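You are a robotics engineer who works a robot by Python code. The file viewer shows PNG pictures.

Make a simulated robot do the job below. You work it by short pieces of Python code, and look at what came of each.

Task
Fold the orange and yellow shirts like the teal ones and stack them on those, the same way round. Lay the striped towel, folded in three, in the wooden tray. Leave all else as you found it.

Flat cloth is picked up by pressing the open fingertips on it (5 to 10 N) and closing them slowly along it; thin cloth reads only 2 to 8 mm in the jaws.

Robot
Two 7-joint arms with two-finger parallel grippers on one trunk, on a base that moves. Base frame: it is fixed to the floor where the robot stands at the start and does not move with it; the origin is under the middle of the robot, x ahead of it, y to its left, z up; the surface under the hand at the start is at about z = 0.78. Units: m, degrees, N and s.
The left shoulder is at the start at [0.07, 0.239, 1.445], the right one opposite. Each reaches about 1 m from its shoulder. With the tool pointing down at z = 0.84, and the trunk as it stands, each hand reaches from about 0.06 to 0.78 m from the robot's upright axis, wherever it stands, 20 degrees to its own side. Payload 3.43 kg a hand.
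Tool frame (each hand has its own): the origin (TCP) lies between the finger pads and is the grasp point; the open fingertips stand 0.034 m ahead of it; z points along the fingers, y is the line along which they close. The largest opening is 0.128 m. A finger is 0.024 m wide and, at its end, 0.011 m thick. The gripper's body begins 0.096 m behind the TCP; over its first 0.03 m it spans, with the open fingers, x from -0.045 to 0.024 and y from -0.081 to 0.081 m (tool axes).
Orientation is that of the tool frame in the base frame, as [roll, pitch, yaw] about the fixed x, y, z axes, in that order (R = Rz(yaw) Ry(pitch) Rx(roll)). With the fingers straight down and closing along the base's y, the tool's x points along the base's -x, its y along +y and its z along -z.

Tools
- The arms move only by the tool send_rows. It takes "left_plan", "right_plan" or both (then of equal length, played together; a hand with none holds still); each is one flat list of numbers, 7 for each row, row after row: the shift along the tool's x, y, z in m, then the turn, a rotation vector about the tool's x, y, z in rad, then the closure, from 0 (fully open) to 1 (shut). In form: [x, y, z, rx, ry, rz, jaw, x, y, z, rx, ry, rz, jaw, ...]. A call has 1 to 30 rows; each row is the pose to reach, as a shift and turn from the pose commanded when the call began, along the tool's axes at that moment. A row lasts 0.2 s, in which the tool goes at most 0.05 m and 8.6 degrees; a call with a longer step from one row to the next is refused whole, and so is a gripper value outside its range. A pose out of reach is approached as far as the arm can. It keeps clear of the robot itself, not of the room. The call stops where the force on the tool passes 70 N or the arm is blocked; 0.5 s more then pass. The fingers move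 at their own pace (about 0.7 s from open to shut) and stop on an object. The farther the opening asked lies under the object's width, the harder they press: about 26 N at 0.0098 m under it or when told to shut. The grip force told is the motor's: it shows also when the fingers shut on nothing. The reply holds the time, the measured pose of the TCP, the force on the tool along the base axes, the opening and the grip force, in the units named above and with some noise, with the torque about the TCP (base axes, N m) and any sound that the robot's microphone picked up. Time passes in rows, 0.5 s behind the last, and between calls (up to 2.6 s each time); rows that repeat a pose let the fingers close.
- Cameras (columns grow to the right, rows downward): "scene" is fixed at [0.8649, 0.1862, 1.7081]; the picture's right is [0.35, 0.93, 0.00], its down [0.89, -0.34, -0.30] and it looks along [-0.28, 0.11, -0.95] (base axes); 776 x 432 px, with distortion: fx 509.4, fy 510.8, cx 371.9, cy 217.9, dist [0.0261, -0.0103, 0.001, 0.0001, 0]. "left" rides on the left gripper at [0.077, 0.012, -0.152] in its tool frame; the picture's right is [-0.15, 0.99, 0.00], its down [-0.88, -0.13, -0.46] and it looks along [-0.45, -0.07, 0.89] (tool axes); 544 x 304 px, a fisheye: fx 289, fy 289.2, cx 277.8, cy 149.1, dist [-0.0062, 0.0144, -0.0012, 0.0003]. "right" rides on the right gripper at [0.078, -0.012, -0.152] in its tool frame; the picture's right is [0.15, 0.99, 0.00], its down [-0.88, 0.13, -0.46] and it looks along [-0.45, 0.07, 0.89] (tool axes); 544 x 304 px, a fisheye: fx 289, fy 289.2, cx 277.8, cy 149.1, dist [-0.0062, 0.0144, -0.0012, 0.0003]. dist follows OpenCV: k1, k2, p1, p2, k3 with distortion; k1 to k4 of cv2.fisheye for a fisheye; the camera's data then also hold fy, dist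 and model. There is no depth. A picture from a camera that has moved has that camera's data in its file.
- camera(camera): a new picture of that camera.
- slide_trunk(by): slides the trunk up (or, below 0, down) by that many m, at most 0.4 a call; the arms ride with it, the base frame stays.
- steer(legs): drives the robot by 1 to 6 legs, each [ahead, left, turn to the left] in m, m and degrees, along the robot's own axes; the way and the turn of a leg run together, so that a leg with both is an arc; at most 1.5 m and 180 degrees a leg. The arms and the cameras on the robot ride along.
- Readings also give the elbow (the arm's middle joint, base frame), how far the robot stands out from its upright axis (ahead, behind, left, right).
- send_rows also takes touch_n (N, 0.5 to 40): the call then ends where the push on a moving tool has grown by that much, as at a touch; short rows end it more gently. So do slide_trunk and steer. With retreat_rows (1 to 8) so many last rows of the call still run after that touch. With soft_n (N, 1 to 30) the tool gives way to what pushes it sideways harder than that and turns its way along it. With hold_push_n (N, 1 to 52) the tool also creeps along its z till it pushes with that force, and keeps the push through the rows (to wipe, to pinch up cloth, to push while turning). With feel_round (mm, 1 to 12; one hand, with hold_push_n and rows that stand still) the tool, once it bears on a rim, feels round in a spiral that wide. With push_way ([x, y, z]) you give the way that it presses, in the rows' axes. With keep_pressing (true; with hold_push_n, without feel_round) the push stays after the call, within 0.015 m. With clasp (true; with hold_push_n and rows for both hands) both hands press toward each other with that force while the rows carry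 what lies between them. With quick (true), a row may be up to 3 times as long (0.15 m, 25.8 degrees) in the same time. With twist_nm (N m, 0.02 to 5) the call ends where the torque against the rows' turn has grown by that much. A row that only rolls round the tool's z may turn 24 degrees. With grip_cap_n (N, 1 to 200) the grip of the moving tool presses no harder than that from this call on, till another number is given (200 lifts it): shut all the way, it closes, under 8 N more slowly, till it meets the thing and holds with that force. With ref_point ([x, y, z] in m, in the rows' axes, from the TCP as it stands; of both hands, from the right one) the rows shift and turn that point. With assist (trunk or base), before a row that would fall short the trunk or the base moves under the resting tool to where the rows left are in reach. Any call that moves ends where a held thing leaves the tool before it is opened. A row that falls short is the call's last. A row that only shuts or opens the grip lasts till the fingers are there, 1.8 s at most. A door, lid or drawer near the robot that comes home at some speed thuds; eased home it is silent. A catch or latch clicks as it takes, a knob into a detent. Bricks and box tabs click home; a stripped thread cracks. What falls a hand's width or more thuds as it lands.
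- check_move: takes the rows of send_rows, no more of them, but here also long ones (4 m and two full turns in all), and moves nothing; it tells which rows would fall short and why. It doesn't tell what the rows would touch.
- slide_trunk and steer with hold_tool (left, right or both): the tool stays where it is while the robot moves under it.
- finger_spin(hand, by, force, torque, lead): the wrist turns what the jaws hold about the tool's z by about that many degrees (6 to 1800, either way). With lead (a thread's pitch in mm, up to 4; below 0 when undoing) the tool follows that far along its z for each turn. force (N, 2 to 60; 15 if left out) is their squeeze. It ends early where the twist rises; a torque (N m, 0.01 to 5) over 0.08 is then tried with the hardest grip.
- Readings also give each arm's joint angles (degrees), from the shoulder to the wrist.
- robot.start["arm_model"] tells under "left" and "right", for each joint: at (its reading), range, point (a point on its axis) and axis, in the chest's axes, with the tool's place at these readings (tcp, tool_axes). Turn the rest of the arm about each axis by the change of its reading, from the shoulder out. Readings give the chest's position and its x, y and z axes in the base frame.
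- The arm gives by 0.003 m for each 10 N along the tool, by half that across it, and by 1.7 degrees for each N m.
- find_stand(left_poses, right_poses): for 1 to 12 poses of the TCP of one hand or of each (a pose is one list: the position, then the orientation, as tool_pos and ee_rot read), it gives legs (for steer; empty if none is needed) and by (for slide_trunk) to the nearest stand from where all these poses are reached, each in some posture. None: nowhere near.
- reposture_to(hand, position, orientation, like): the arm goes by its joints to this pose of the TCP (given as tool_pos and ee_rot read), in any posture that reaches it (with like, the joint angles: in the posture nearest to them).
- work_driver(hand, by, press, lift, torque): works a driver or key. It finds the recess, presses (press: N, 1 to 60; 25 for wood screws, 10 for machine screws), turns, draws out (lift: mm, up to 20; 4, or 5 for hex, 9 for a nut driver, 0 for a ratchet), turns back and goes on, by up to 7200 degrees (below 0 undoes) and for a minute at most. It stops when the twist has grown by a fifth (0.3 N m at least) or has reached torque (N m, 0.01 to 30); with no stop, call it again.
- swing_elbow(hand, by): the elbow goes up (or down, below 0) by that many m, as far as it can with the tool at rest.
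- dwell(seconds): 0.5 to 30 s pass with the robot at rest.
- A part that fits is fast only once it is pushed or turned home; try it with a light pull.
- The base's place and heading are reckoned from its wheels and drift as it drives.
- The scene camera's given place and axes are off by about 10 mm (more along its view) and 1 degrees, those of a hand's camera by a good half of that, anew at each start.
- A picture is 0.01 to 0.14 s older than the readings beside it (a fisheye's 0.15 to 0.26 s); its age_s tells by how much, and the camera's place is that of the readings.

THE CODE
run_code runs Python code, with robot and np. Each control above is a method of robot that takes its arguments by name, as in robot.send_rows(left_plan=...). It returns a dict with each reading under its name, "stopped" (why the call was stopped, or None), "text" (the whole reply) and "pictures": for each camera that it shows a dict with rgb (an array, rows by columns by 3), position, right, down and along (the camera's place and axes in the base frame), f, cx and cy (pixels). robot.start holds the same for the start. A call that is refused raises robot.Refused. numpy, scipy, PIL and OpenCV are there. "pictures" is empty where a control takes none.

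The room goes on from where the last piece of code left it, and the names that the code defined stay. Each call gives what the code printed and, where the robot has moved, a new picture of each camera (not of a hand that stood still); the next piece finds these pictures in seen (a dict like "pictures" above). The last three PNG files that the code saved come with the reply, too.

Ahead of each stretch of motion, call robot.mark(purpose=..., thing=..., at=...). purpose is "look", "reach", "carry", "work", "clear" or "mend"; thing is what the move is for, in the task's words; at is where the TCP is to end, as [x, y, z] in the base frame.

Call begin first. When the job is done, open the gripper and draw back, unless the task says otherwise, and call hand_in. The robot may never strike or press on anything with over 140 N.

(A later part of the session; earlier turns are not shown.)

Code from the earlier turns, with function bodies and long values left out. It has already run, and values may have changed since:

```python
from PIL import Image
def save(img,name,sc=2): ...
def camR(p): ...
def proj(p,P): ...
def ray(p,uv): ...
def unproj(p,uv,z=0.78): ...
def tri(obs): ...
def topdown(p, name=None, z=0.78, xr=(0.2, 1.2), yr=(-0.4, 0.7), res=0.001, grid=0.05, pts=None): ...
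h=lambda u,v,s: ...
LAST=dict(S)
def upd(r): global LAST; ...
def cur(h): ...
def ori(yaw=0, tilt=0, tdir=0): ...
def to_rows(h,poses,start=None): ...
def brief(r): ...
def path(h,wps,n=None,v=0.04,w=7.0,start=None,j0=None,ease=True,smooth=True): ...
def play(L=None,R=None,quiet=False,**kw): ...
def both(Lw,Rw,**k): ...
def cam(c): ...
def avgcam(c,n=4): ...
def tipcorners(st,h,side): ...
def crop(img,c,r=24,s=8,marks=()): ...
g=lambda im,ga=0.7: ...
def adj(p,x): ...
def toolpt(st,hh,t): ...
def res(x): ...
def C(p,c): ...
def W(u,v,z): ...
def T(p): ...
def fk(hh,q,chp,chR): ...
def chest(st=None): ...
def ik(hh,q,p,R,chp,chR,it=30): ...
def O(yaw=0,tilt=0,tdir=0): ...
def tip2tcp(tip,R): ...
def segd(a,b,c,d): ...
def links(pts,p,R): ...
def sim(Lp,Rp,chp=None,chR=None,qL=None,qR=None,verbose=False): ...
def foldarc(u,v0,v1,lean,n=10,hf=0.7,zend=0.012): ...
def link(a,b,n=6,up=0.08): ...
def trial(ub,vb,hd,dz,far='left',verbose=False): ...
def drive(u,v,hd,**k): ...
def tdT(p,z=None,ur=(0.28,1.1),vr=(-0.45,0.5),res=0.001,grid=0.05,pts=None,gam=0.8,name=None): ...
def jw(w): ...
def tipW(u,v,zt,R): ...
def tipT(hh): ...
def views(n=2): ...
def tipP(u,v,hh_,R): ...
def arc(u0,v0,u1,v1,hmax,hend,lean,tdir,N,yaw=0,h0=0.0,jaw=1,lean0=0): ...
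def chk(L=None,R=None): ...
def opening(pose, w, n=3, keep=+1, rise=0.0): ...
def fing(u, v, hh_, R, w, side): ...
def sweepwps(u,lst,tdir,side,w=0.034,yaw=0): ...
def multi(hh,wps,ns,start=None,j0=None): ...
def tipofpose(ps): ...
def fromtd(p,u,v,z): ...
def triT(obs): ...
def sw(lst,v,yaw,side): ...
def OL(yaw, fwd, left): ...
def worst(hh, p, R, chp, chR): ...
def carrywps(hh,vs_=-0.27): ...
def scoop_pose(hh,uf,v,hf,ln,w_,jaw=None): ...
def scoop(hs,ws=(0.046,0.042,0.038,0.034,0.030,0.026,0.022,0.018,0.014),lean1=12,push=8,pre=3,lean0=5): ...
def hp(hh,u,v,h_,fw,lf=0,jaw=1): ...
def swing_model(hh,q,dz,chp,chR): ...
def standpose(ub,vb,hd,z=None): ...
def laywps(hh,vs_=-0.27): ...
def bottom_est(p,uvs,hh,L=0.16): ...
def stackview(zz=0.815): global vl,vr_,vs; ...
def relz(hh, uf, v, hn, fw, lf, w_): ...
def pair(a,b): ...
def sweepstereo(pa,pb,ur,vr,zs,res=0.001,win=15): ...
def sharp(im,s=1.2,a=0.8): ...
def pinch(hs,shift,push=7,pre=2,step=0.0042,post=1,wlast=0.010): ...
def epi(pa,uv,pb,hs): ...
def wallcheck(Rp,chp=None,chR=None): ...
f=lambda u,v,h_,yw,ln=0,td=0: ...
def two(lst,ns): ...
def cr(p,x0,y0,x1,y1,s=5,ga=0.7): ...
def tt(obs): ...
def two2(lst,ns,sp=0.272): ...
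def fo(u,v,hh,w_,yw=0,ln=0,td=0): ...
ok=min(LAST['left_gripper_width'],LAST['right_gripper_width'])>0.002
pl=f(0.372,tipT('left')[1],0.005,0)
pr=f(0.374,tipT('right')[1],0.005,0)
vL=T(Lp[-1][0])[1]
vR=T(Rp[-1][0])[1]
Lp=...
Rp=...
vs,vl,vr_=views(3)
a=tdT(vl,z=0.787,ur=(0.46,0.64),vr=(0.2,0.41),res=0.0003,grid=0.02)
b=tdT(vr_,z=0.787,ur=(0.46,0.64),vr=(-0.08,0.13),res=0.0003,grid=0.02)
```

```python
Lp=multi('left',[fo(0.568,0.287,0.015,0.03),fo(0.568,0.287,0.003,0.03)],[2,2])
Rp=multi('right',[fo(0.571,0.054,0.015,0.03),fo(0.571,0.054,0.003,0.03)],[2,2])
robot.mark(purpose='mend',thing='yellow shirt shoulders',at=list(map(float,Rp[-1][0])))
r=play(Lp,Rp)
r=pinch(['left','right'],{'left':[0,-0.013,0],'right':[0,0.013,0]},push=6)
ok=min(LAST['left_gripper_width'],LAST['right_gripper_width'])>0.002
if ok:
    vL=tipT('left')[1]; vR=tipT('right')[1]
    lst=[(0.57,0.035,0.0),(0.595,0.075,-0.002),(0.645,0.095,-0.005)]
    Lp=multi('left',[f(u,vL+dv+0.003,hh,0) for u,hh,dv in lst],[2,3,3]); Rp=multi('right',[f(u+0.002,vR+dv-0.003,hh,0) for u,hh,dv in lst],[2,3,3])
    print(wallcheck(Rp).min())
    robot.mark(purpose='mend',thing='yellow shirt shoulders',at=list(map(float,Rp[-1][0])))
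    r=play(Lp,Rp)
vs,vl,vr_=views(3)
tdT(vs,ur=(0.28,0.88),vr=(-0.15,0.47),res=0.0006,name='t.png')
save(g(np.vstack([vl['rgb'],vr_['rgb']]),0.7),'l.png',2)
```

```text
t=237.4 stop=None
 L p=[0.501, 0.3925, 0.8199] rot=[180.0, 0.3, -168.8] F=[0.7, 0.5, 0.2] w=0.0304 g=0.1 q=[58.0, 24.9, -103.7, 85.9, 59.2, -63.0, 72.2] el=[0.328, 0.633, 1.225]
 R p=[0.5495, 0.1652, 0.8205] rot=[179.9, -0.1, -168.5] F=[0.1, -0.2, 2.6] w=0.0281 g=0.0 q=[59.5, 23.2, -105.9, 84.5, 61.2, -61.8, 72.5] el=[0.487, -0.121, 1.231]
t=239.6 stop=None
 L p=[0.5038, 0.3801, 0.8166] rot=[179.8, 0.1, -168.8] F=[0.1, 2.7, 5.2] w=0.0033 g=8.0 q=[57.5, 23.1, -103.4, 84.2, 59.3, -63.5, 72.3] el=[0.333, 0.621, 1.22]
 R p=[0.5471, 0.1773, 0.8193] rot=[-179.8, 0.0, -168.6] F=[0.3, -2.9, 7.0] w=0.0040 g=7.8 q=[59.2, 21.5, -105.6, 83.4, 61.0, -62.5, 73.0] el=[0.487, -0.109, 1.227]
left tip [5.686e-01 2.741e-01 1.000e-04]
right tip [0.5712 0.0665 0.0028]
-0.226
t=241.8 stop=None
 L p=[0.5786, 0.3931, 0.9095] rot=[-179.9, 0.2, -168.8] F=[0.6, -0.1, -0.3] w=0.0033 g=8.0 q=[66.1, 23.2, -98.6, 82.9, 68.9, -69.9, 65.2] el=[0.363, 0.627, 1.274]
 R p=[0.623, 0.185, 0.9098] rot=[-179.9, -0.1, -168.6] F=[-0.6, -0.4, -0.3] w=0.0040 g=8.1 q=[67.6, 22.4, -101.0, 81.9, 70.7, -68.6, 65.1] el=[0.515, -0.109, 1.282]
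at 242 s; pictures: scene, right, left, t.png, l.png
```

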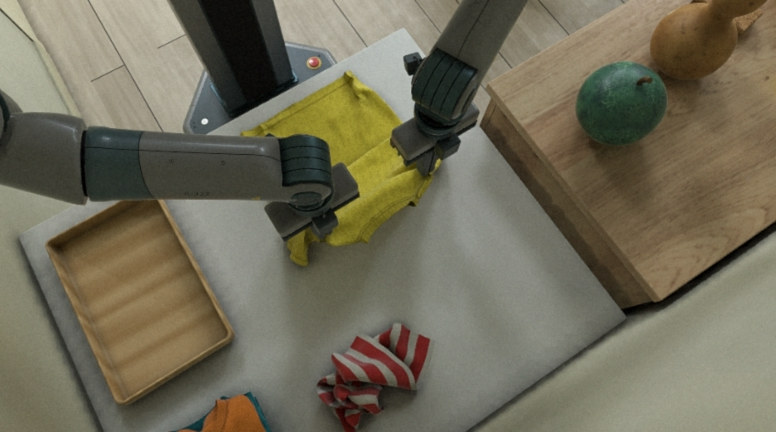

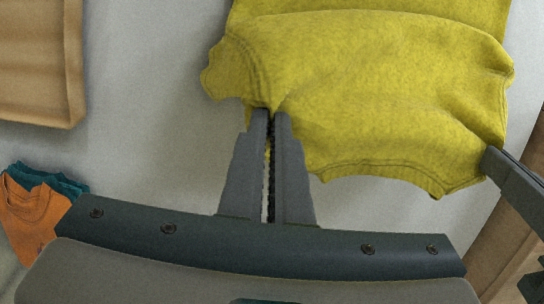

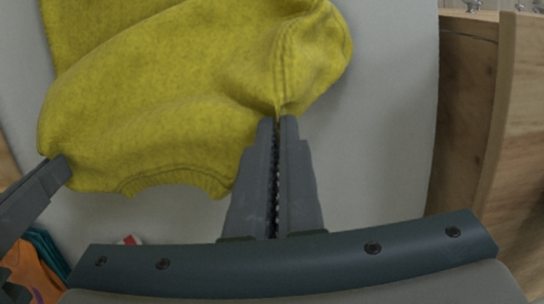

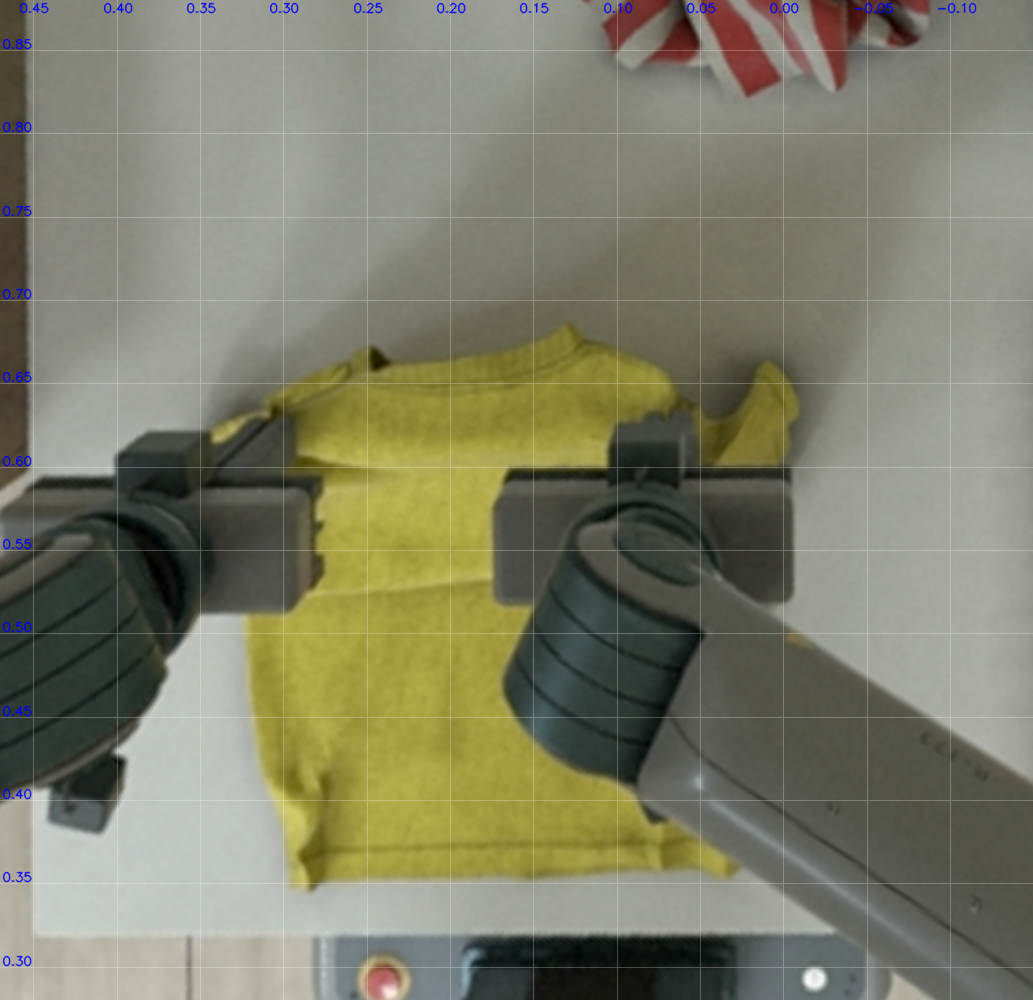

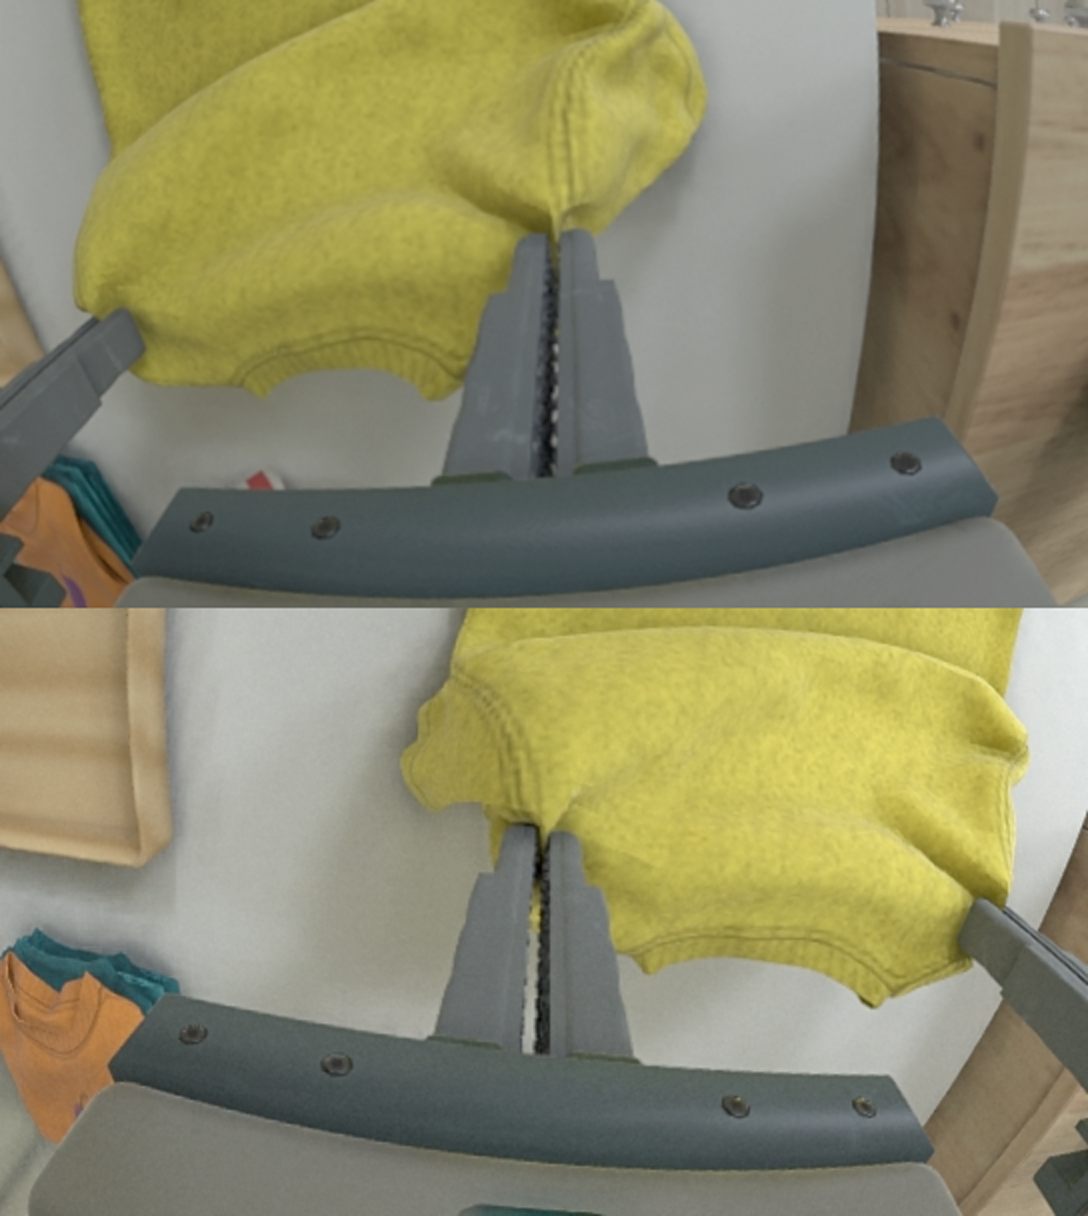

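```python
vL=tipT('left')[1]; vR=tipT('right')[1]
lst=[(0.685,0.088,-0.004),(0.722,0.062,-0.008)]
Lp=multi('left',[f(u,vL+dv+0.002,hh,0) for u,hh,dv in lst],[3,3]); Rp=multi('right',[f(u+0.002,vR+dv-0.002,hh,0) for u,hh,dv in lst],[3,3])
robot.mark(purpose='mend',thing='yellow shirt shoulders',at=list(map(float,Rp[-1][0])))
r=play(Lp,Rp)
vs,vl,vr_=views(3)
tdT(vs,ur=(0.28,0.88),vr=(-0.15,0.47),res=0.0006,name='t.png')
save(g(np.vstack([vl['rgb'],vr_['rgb']]),0.7),'l.png',2)
```

```text
t=243.7 stop=None
 L p=[0.6555, 0.402, 0.8782] rot=[-179.9, -0.1, -168.8] F=[-0.3, 0.0, -0.5] w=0.0033 g=8.6 q=[64.7, 13.7, -96.8, 57.6, 74.9, -66.4, 48.5] el=[0.388, 0.561, 1.26]
 R p=[0.7004, 0.1896, 0.8792] rot=[179.7, 0.1, -169.1] F=[-0.5, -0.9, 1.0] w=0.0040 g=7.5 q=[65.8, 15.2, -99.0, 58.3, 76.8, -64.7, 48.2] el=[0.512, -0.056, 1.267]
at 244 s; pictures: scene, right, left, t.png, l.png
```

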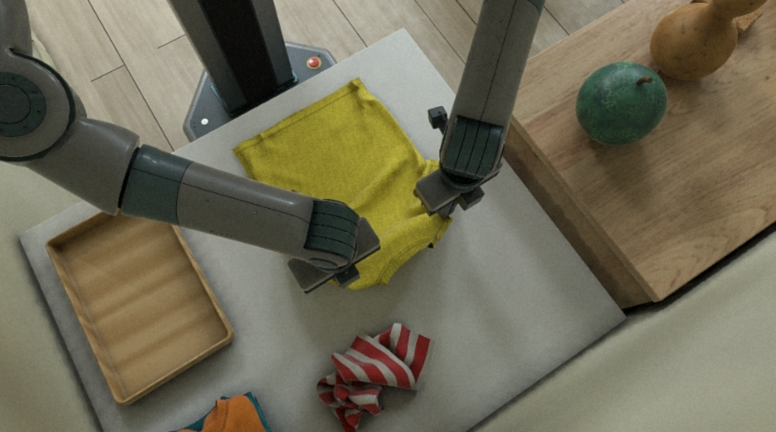

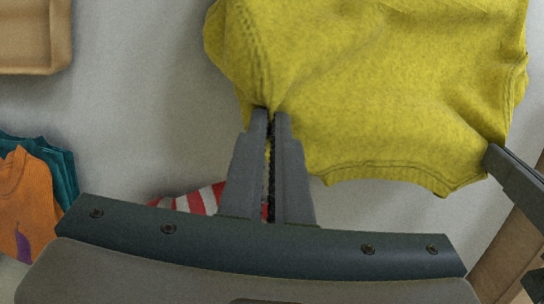

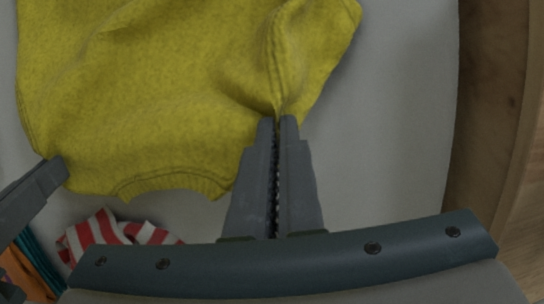

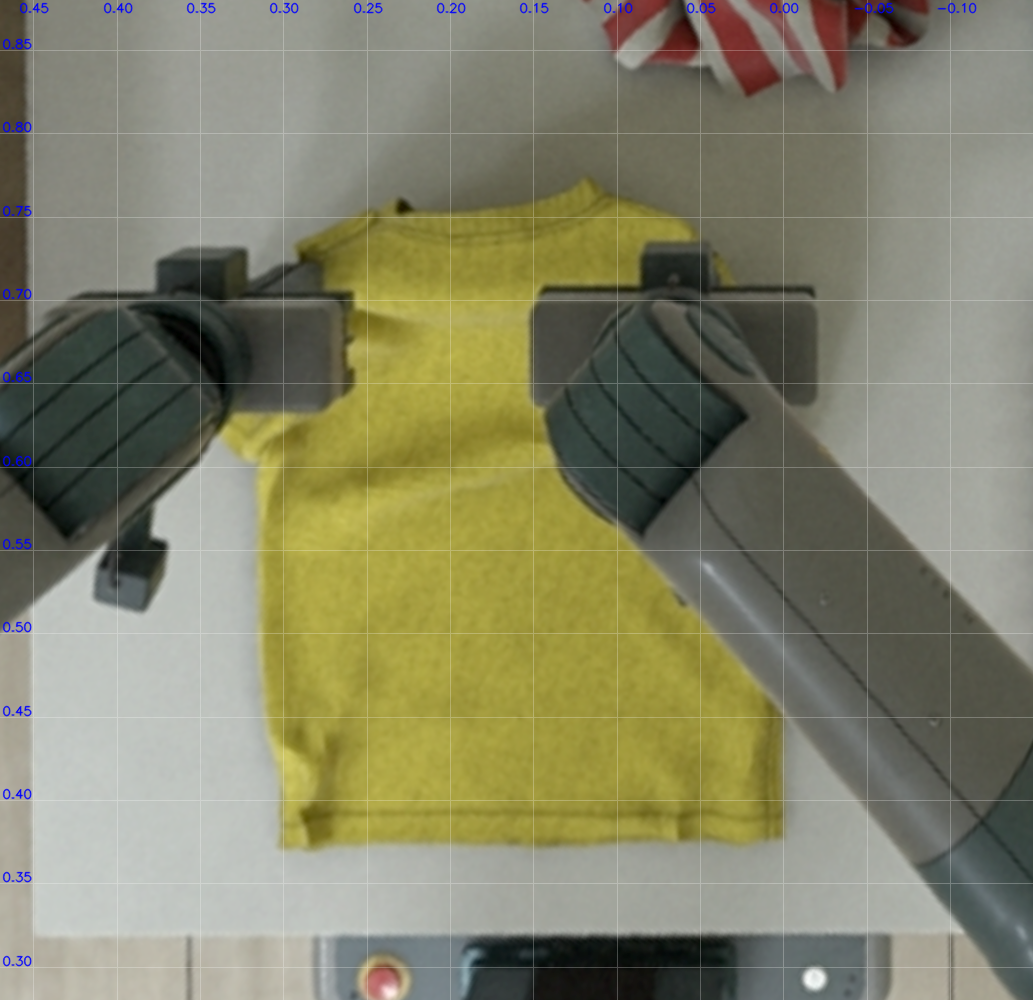

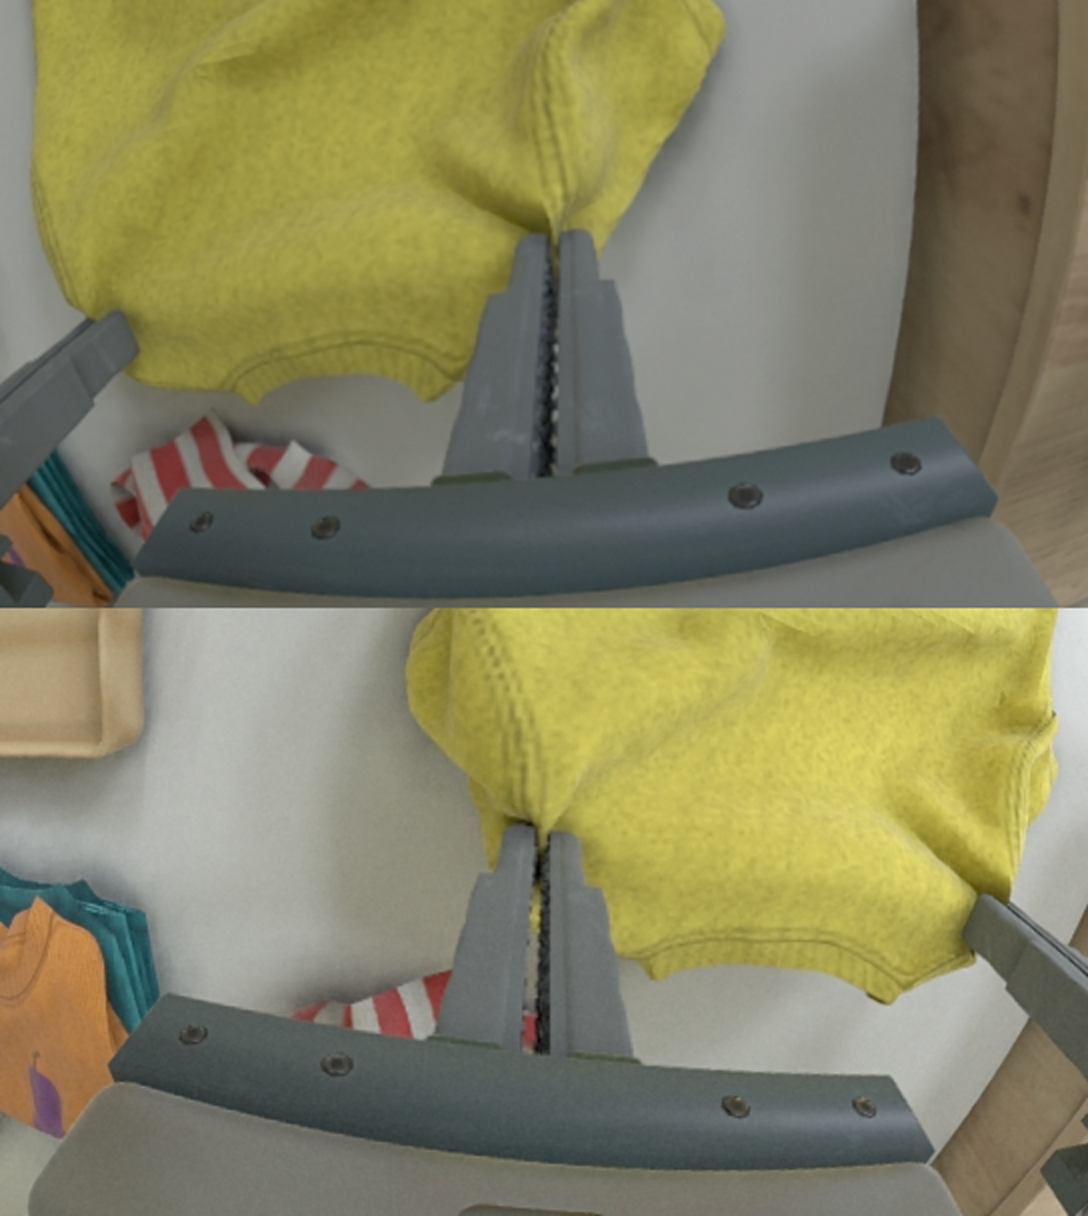

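```python
vL=tipT('left')[1]; vR=tipT('right')[1]; print(vL,vR)
Lw=[f(0.705,vL-0.012,0.105,0),f(0.688,vL-0.02,0.135,0),f(0.695,vL+0.008,0.13,0),f(0.705,vL+0.035,0.115,0)]
Rw=[f(0.707,vR-0.012,0.105,0),f(0.690,vR-0.02,0.135,0),f(0.71,vR+0.012,0.085,0),f(0.728,vR+0.05,0.035,0)]
Lp=multi('left',Lw,[3,3,4,4]); Rp=multi('right',Rw,[3,3,4,4])
print(sim(Lp,Rp)[0], [round(np.linalg.norm(a[0]-b[0]),3) for a,b in zip(Lw,Rw)])
```

```text
0.2657051576803691 0.04886146399452081
{'eL': 0.0, 'eR': 0.0, 'gap': 0.043, 'wall': 0.152, 'back': 0.282, 'lim': 28.326, 'body': 0.34} [np.float64(0.217), np.float64(0.217), np.float64(0.218), np.float64(0.218)]
at 244 s; pictures: none, as the robot has not moved
```

```python
robot.mark(purpose='mend',thing='yellow shirt right sleeve',at=list(map(float,Rp[-1][0])))
r=play(Lp,Rp)
vs,vl,vr_=views(3)
save(g(vs['rgb'][60:340,200:560],0.7),'t.png',4)
save(g(np.vstack([vl['rgb'],vr_['rgb']]),0.7),'l.png',2)
```

```text
t=247.9 stop=None
 L p=[0.6325, 0.4334, 0.9318] rot=[179.8, 0.2, -168.3] F=[0.2, -0.5, -0.9] w=0.0033 g=8.8 q=[68.5, 22.2, -96.2, 72.4, 74.0, -70.6, 54.6] el=[0.374, 0.621, 1.291]
 R p=[0.6945, 0.2392, 0.8524] rot=[-179.8, 0.0, -168.7] F=[0.3, 0.4, 1.3] w=0.0040 g=8.1 q=[62.8, 6.6, -97.3, 46.9, 75.6, -64.4, 45.2] el=[0.497, 0.006, 1.244]
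at 248 s; pictures: scene, right, left, t.png, l.png
```

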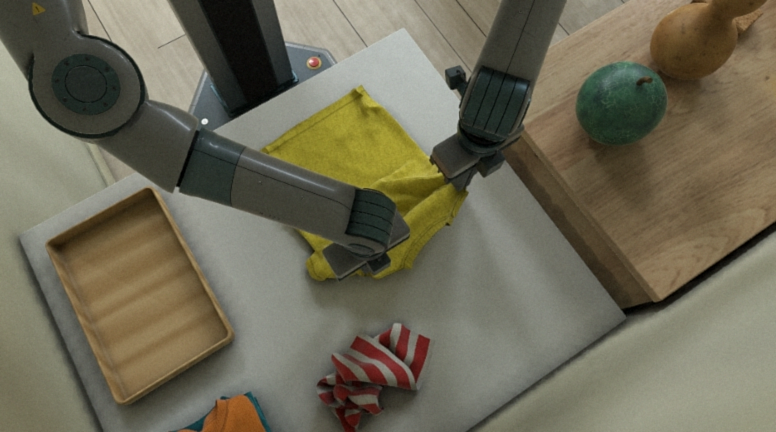

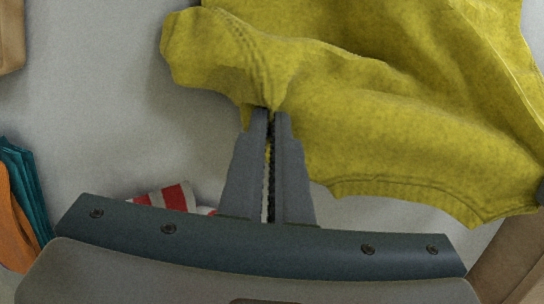

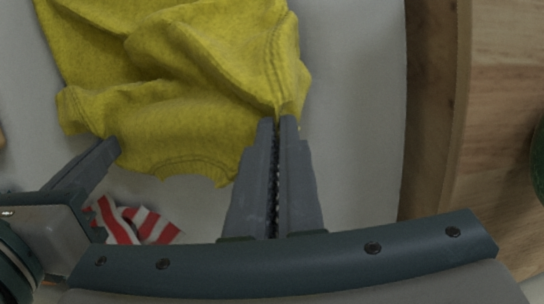

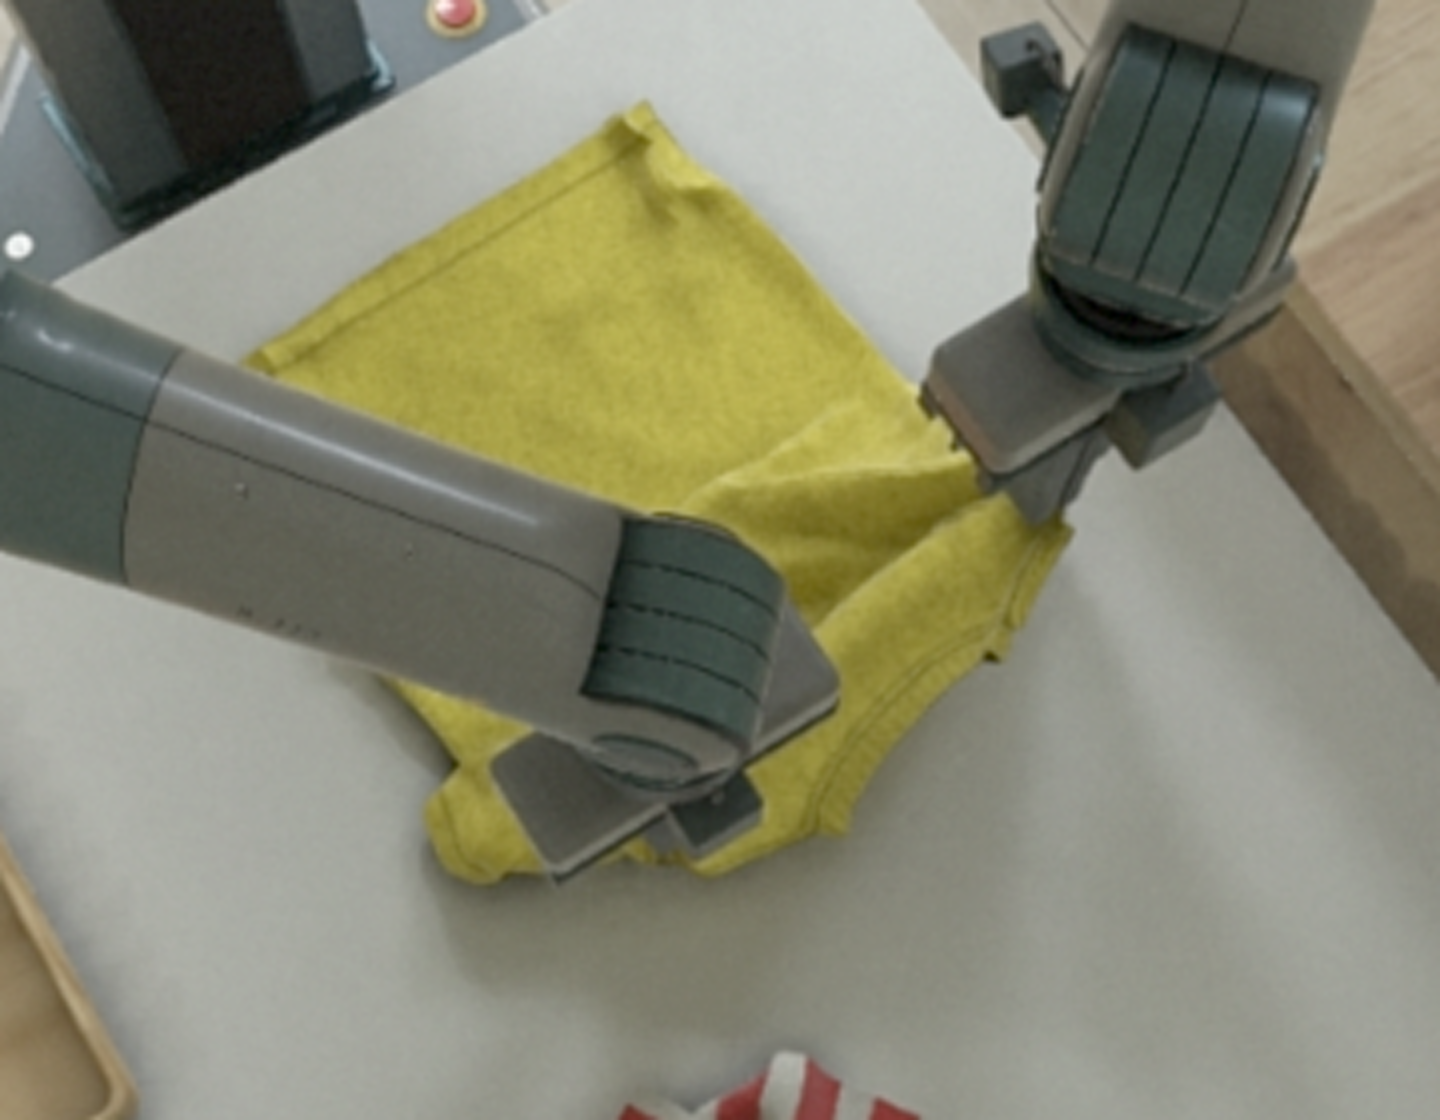

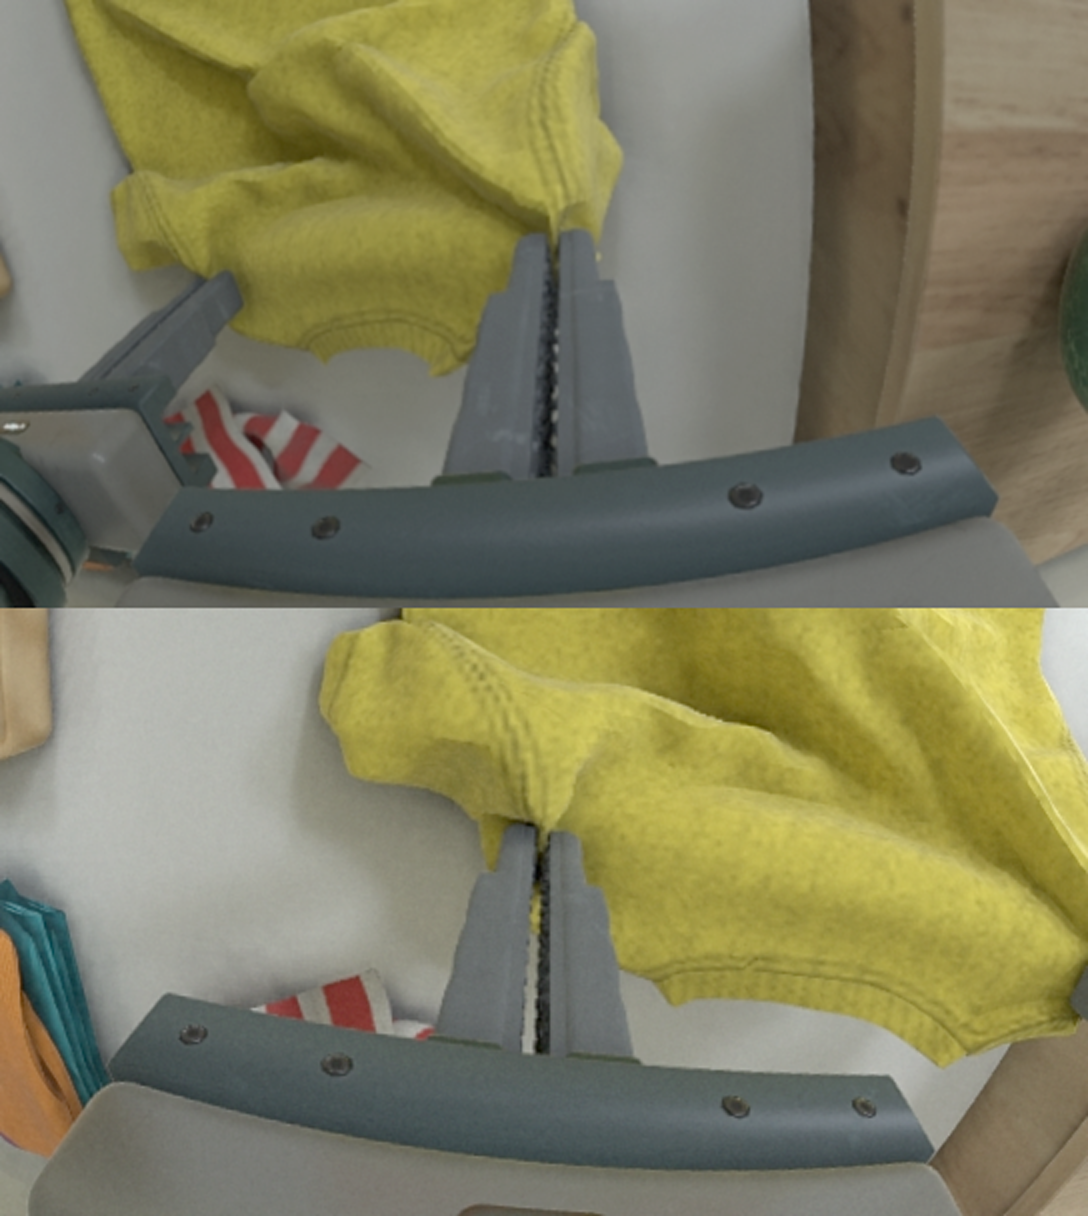

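```python
Lw=[f(0.718,0.303,0.09,0),f(0.735,0.286,0.048,0),f(0.75,0.268,0.012,0)]
Rw=[f(0.735,0.100,0.014,0),f(0.745,0.074,0.011,0),f(0.752,0.052,0.010,0)]
Lp=multi('left',Lw,[3,3,4]); Rp=multi('right',Rw,[3,3,4])
print(sim(Lp,Rp)[0], [round(np.linalg.norm(a[0]-b[0]),3) for a,b in zip(Lw,Rw)])
robot.mark(purpose='mend',thing='yellow shirt left sleeve',at=list(map(float,Lp[-1][0])))
r=play(Lp,Rp)
vs,vl,vr_=views(3)
tdT(vs,ur=(0.28,0.88),vr=(-0.15,0.47),res=0.0006,name='t.png')
save(g(np.vstack([vl['rgb'],vr_['rgb']]),0.7),'l.png',2)
```

```text
{'eL': 0.0, 'eR': 0.0, 'gap': 0.042, 'wall': 0.294, 'back': 0.258, 'lim': 24.16, 'body': 0.317} [np.float64(0.217), np.float64(0.215), np.float64(0.216)]
t=251.4 stop=None
 L p=[0.6842, 0.4089, 0.8276] rot=[-179.8, -0.2, -168.9] F=[-0.1, 0.4, 0.1] w=0.0033 g=8.3 q=[60.5, 3.9, -94.1, 32.6, 78.2, -62.0, 32.6] el=[0.394, 0.488, 1.23]
 R p=[0.7272, 0.1984, 0.826] rot=[-179.8, 0.0, -168.6] F=[-0.1, -0.3, 0.2] w=0.0040 g=8.1 q=[60.3, 4.6, -93.8, 32.7, 77.6, -62.0, 32.1] el=[0.486, 0.019, 1.23]
at 251 s; pictures: scene, right, left, t.png, l.png
```

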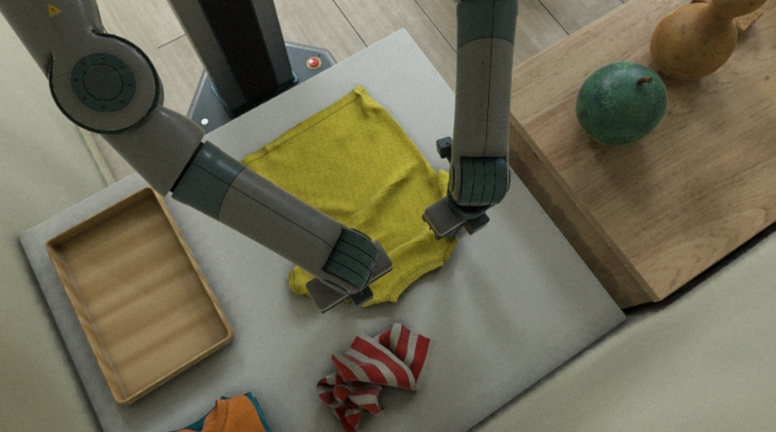

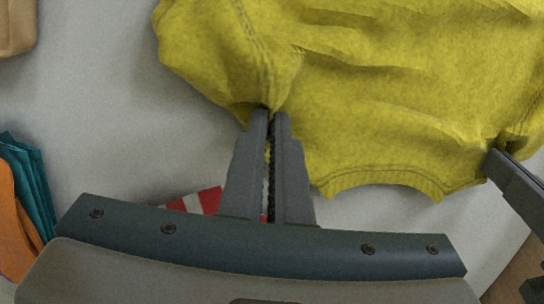

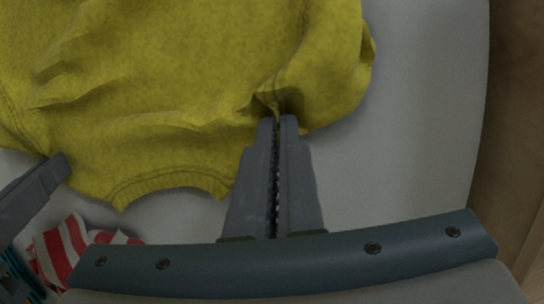

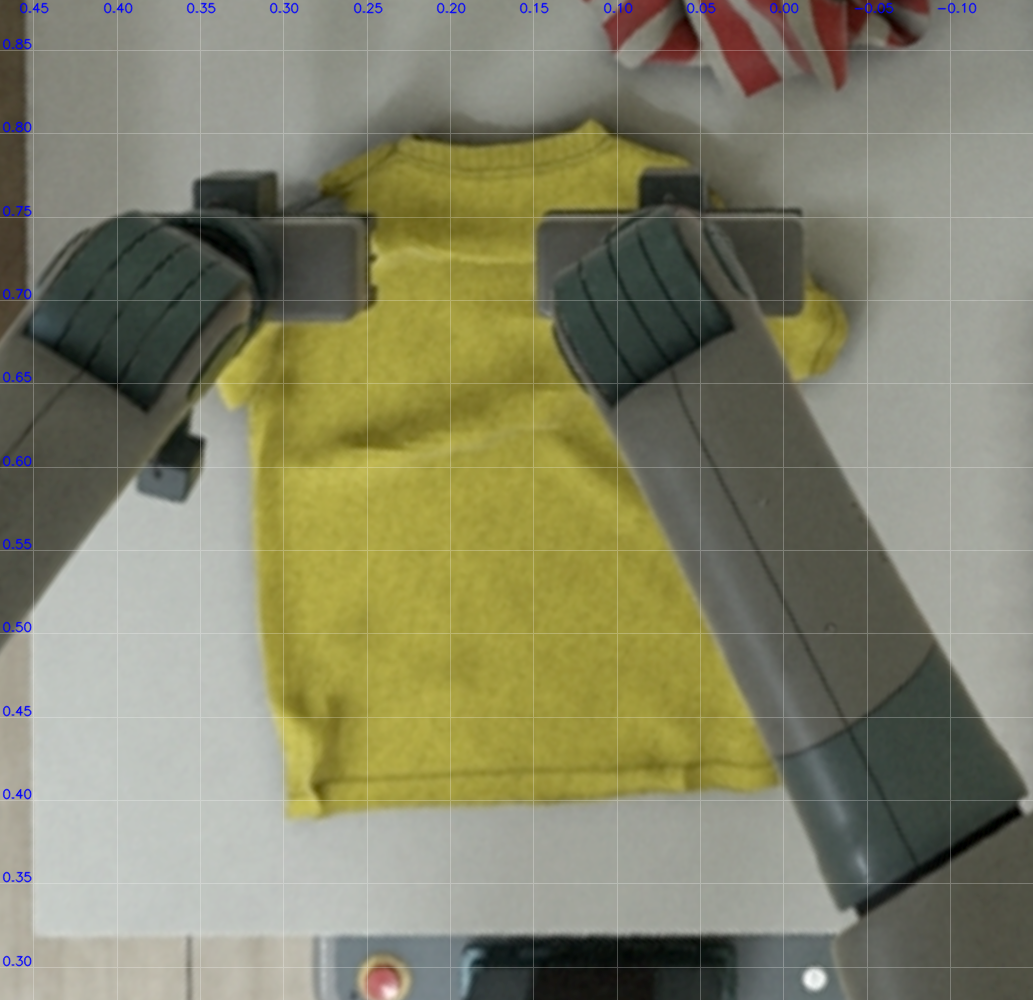

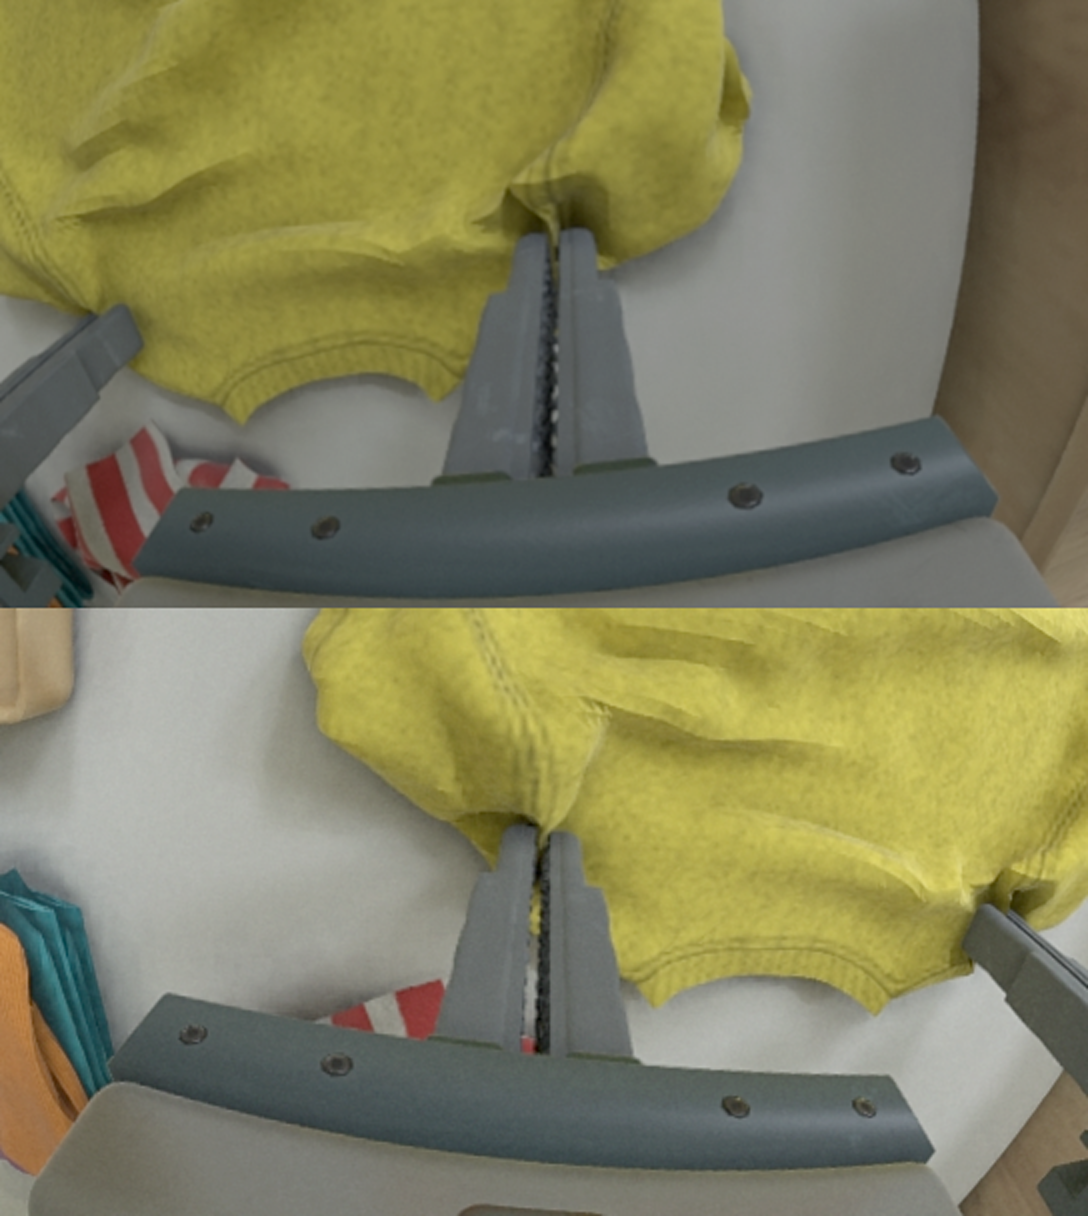

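```python
pl=f(0.75,0.268,0.006,0); pr=f(0.752,0.052,0.006,0)
Lp=[pl]+opening(pl,0.034,keep=-1); Rp=[pr]+opening(pr,0.034,keep=1)
vL=T(Lp[-1][0])[1]; vR=T(Rp[-1][0])[1]
Lp+=multi('left',[fo(0.748,vL+0.003,0.045,0.034),fo(0.68,0.36,0.095,0.034)],[2,5],start=Lp[-1][:2],j0=Lp[-1][2])
Rp+=multi('right',[fo(0.75,vR-0.003,0.045,0.034),fo(0.68,-0.04,0.095,0.034)],[2,5],start=Rp[-1][:2],j0=Rp[-1][2])
print(wallcheck(Rp).min())
robot.mark(purpose='reach',thing='yellow shirt sleeves',at=list(map(float,Rp[-1][0])))
r=play(Lp,Rp)
vs,vl,vr_=views(3)
tdT(vs,ur=(0.28,0.88),vr=(-0.15,0.47),res=0.0006,name='t.png')
a=tdT(vl,z=0.787,ur=(0.58,0.8),vr=(0.2,0.42),res=0.0003,grid=0.02);b=tdT(vr_,z=0.787,ur=(0.58,0.8),vr=(-0.1,0.12),res=0.0003,grid=0.02)
Image.fromarray(np.hstack([a,b])).save('a.png')
```

```text
-0.262
t=254.9 stop=None
 L p=[0.5938, 0.4867, 0.9126] rot=[179.7, -0.1, -168.9] F=[0.2, 0.4, -0.5] w=0.0340 g=0.2 q=[66.7, 29.7, -97.4, 78.4, 72.5, -68.0, 53.3] el=[0.34, 0.668, 1.287]
 R p=[0.6729, 0.093, 0.9117] rot=[179.8, 0.1, -168.6] F=[0.1, -0.5, 0.8] w=0.0347 g=0.2 q=[67.9, 30.6, -99.8, 78.3, 74.2, -65.8, 52.7] el=[0.506, -0.169, 1.295]
at 255 s; pictures: scene, right, left, t.png, a.png
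```

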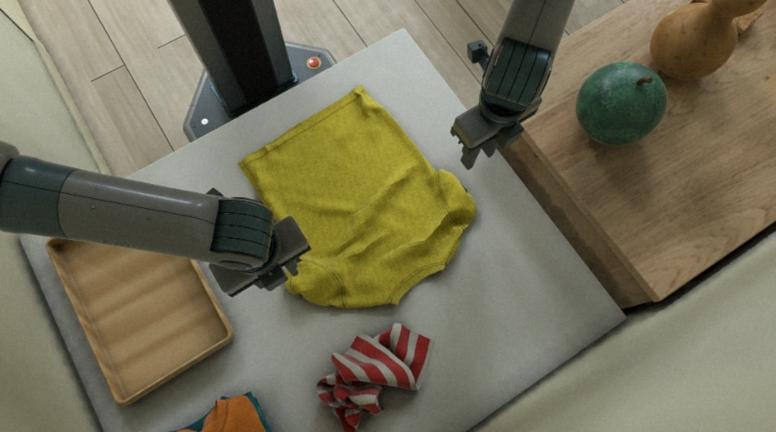

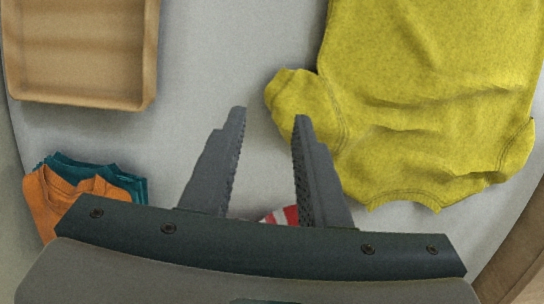

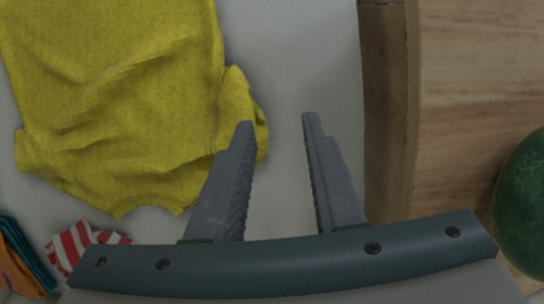

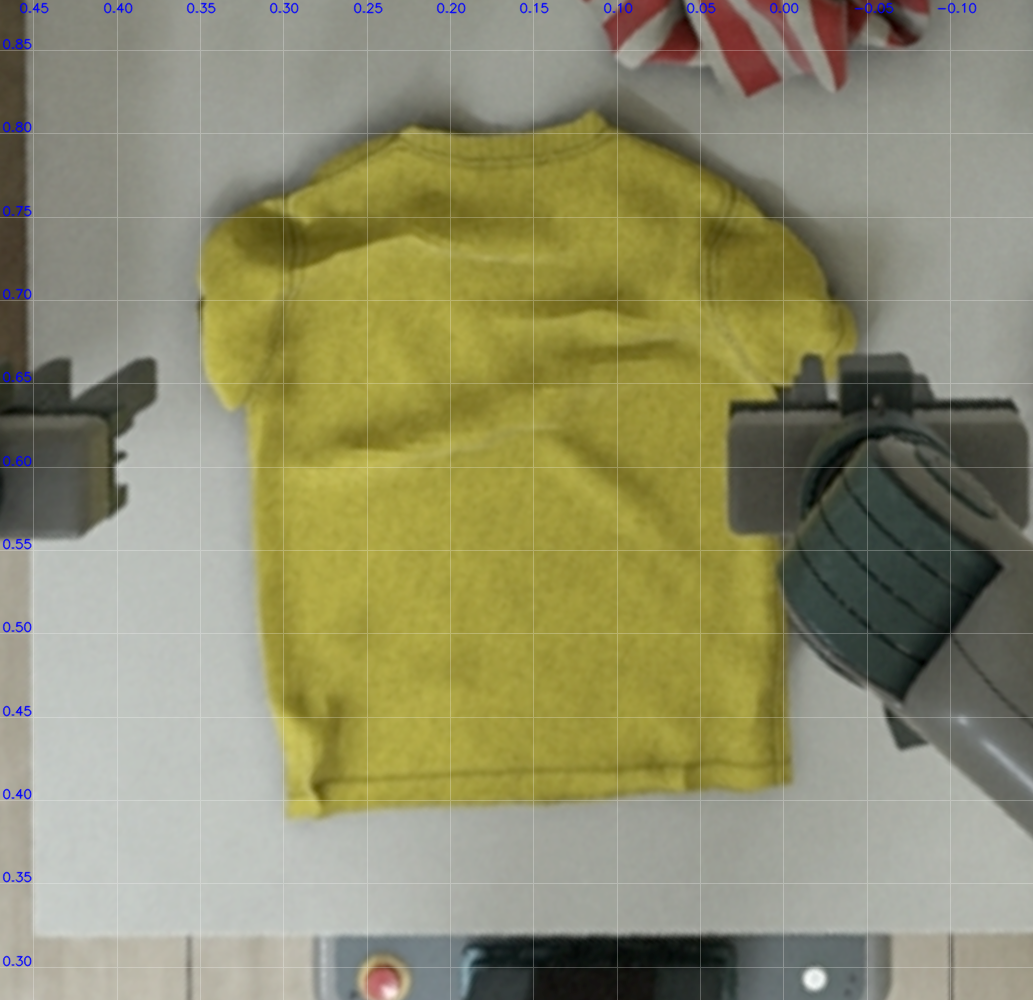

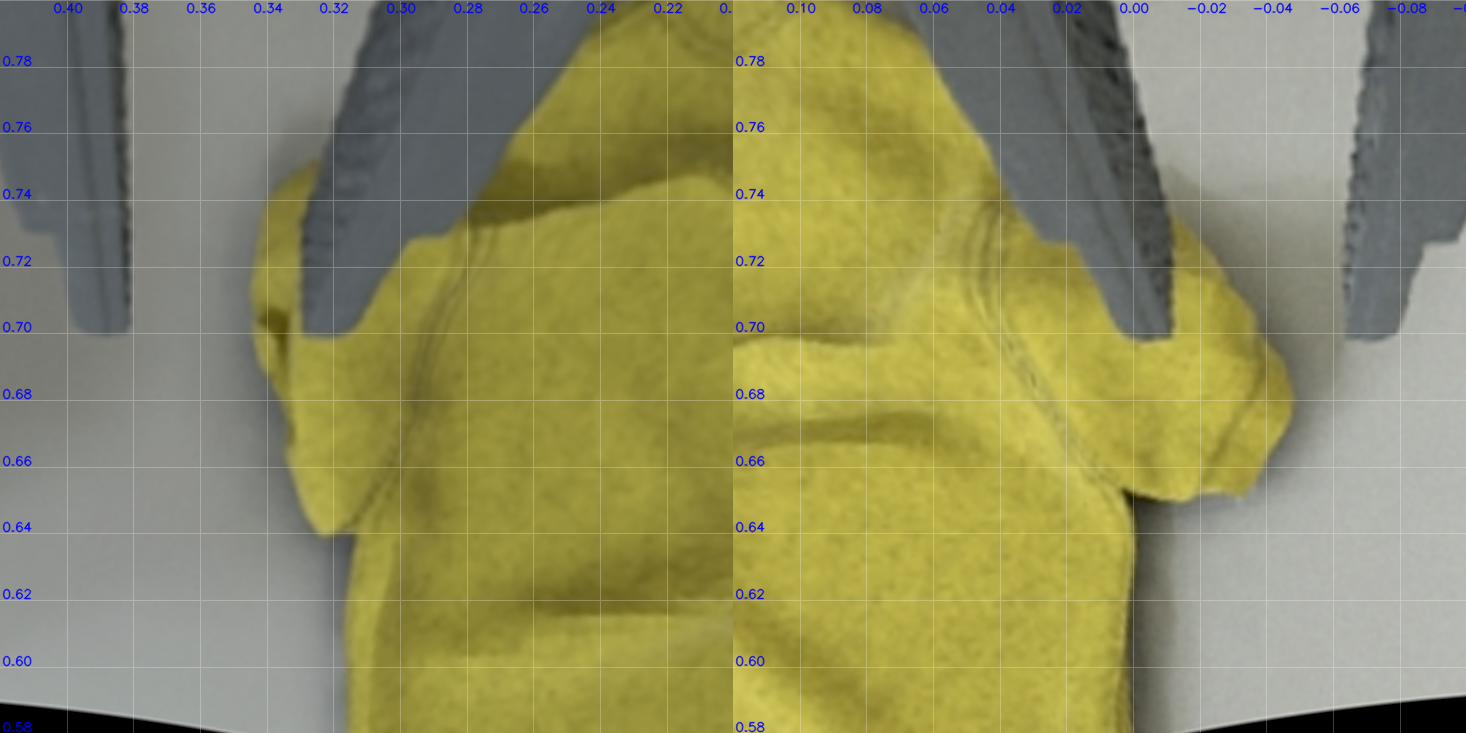

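```python
import linecache
vs,vl,vr_=views(6)
save(sharp(cr(vl,195,50,295,180,8,0.6),3,1.0),'a.png',1)
save(sharp(cr(vr_,250,50,360,200,7,0.7),3,1.0),'b.png',1)
save(sharp(cr(vs,410,150,490,250,10,0.7),4,1.0),'c.png',1)
```

```text
at 255 s; pictures: a.png, b.png, c.png
```

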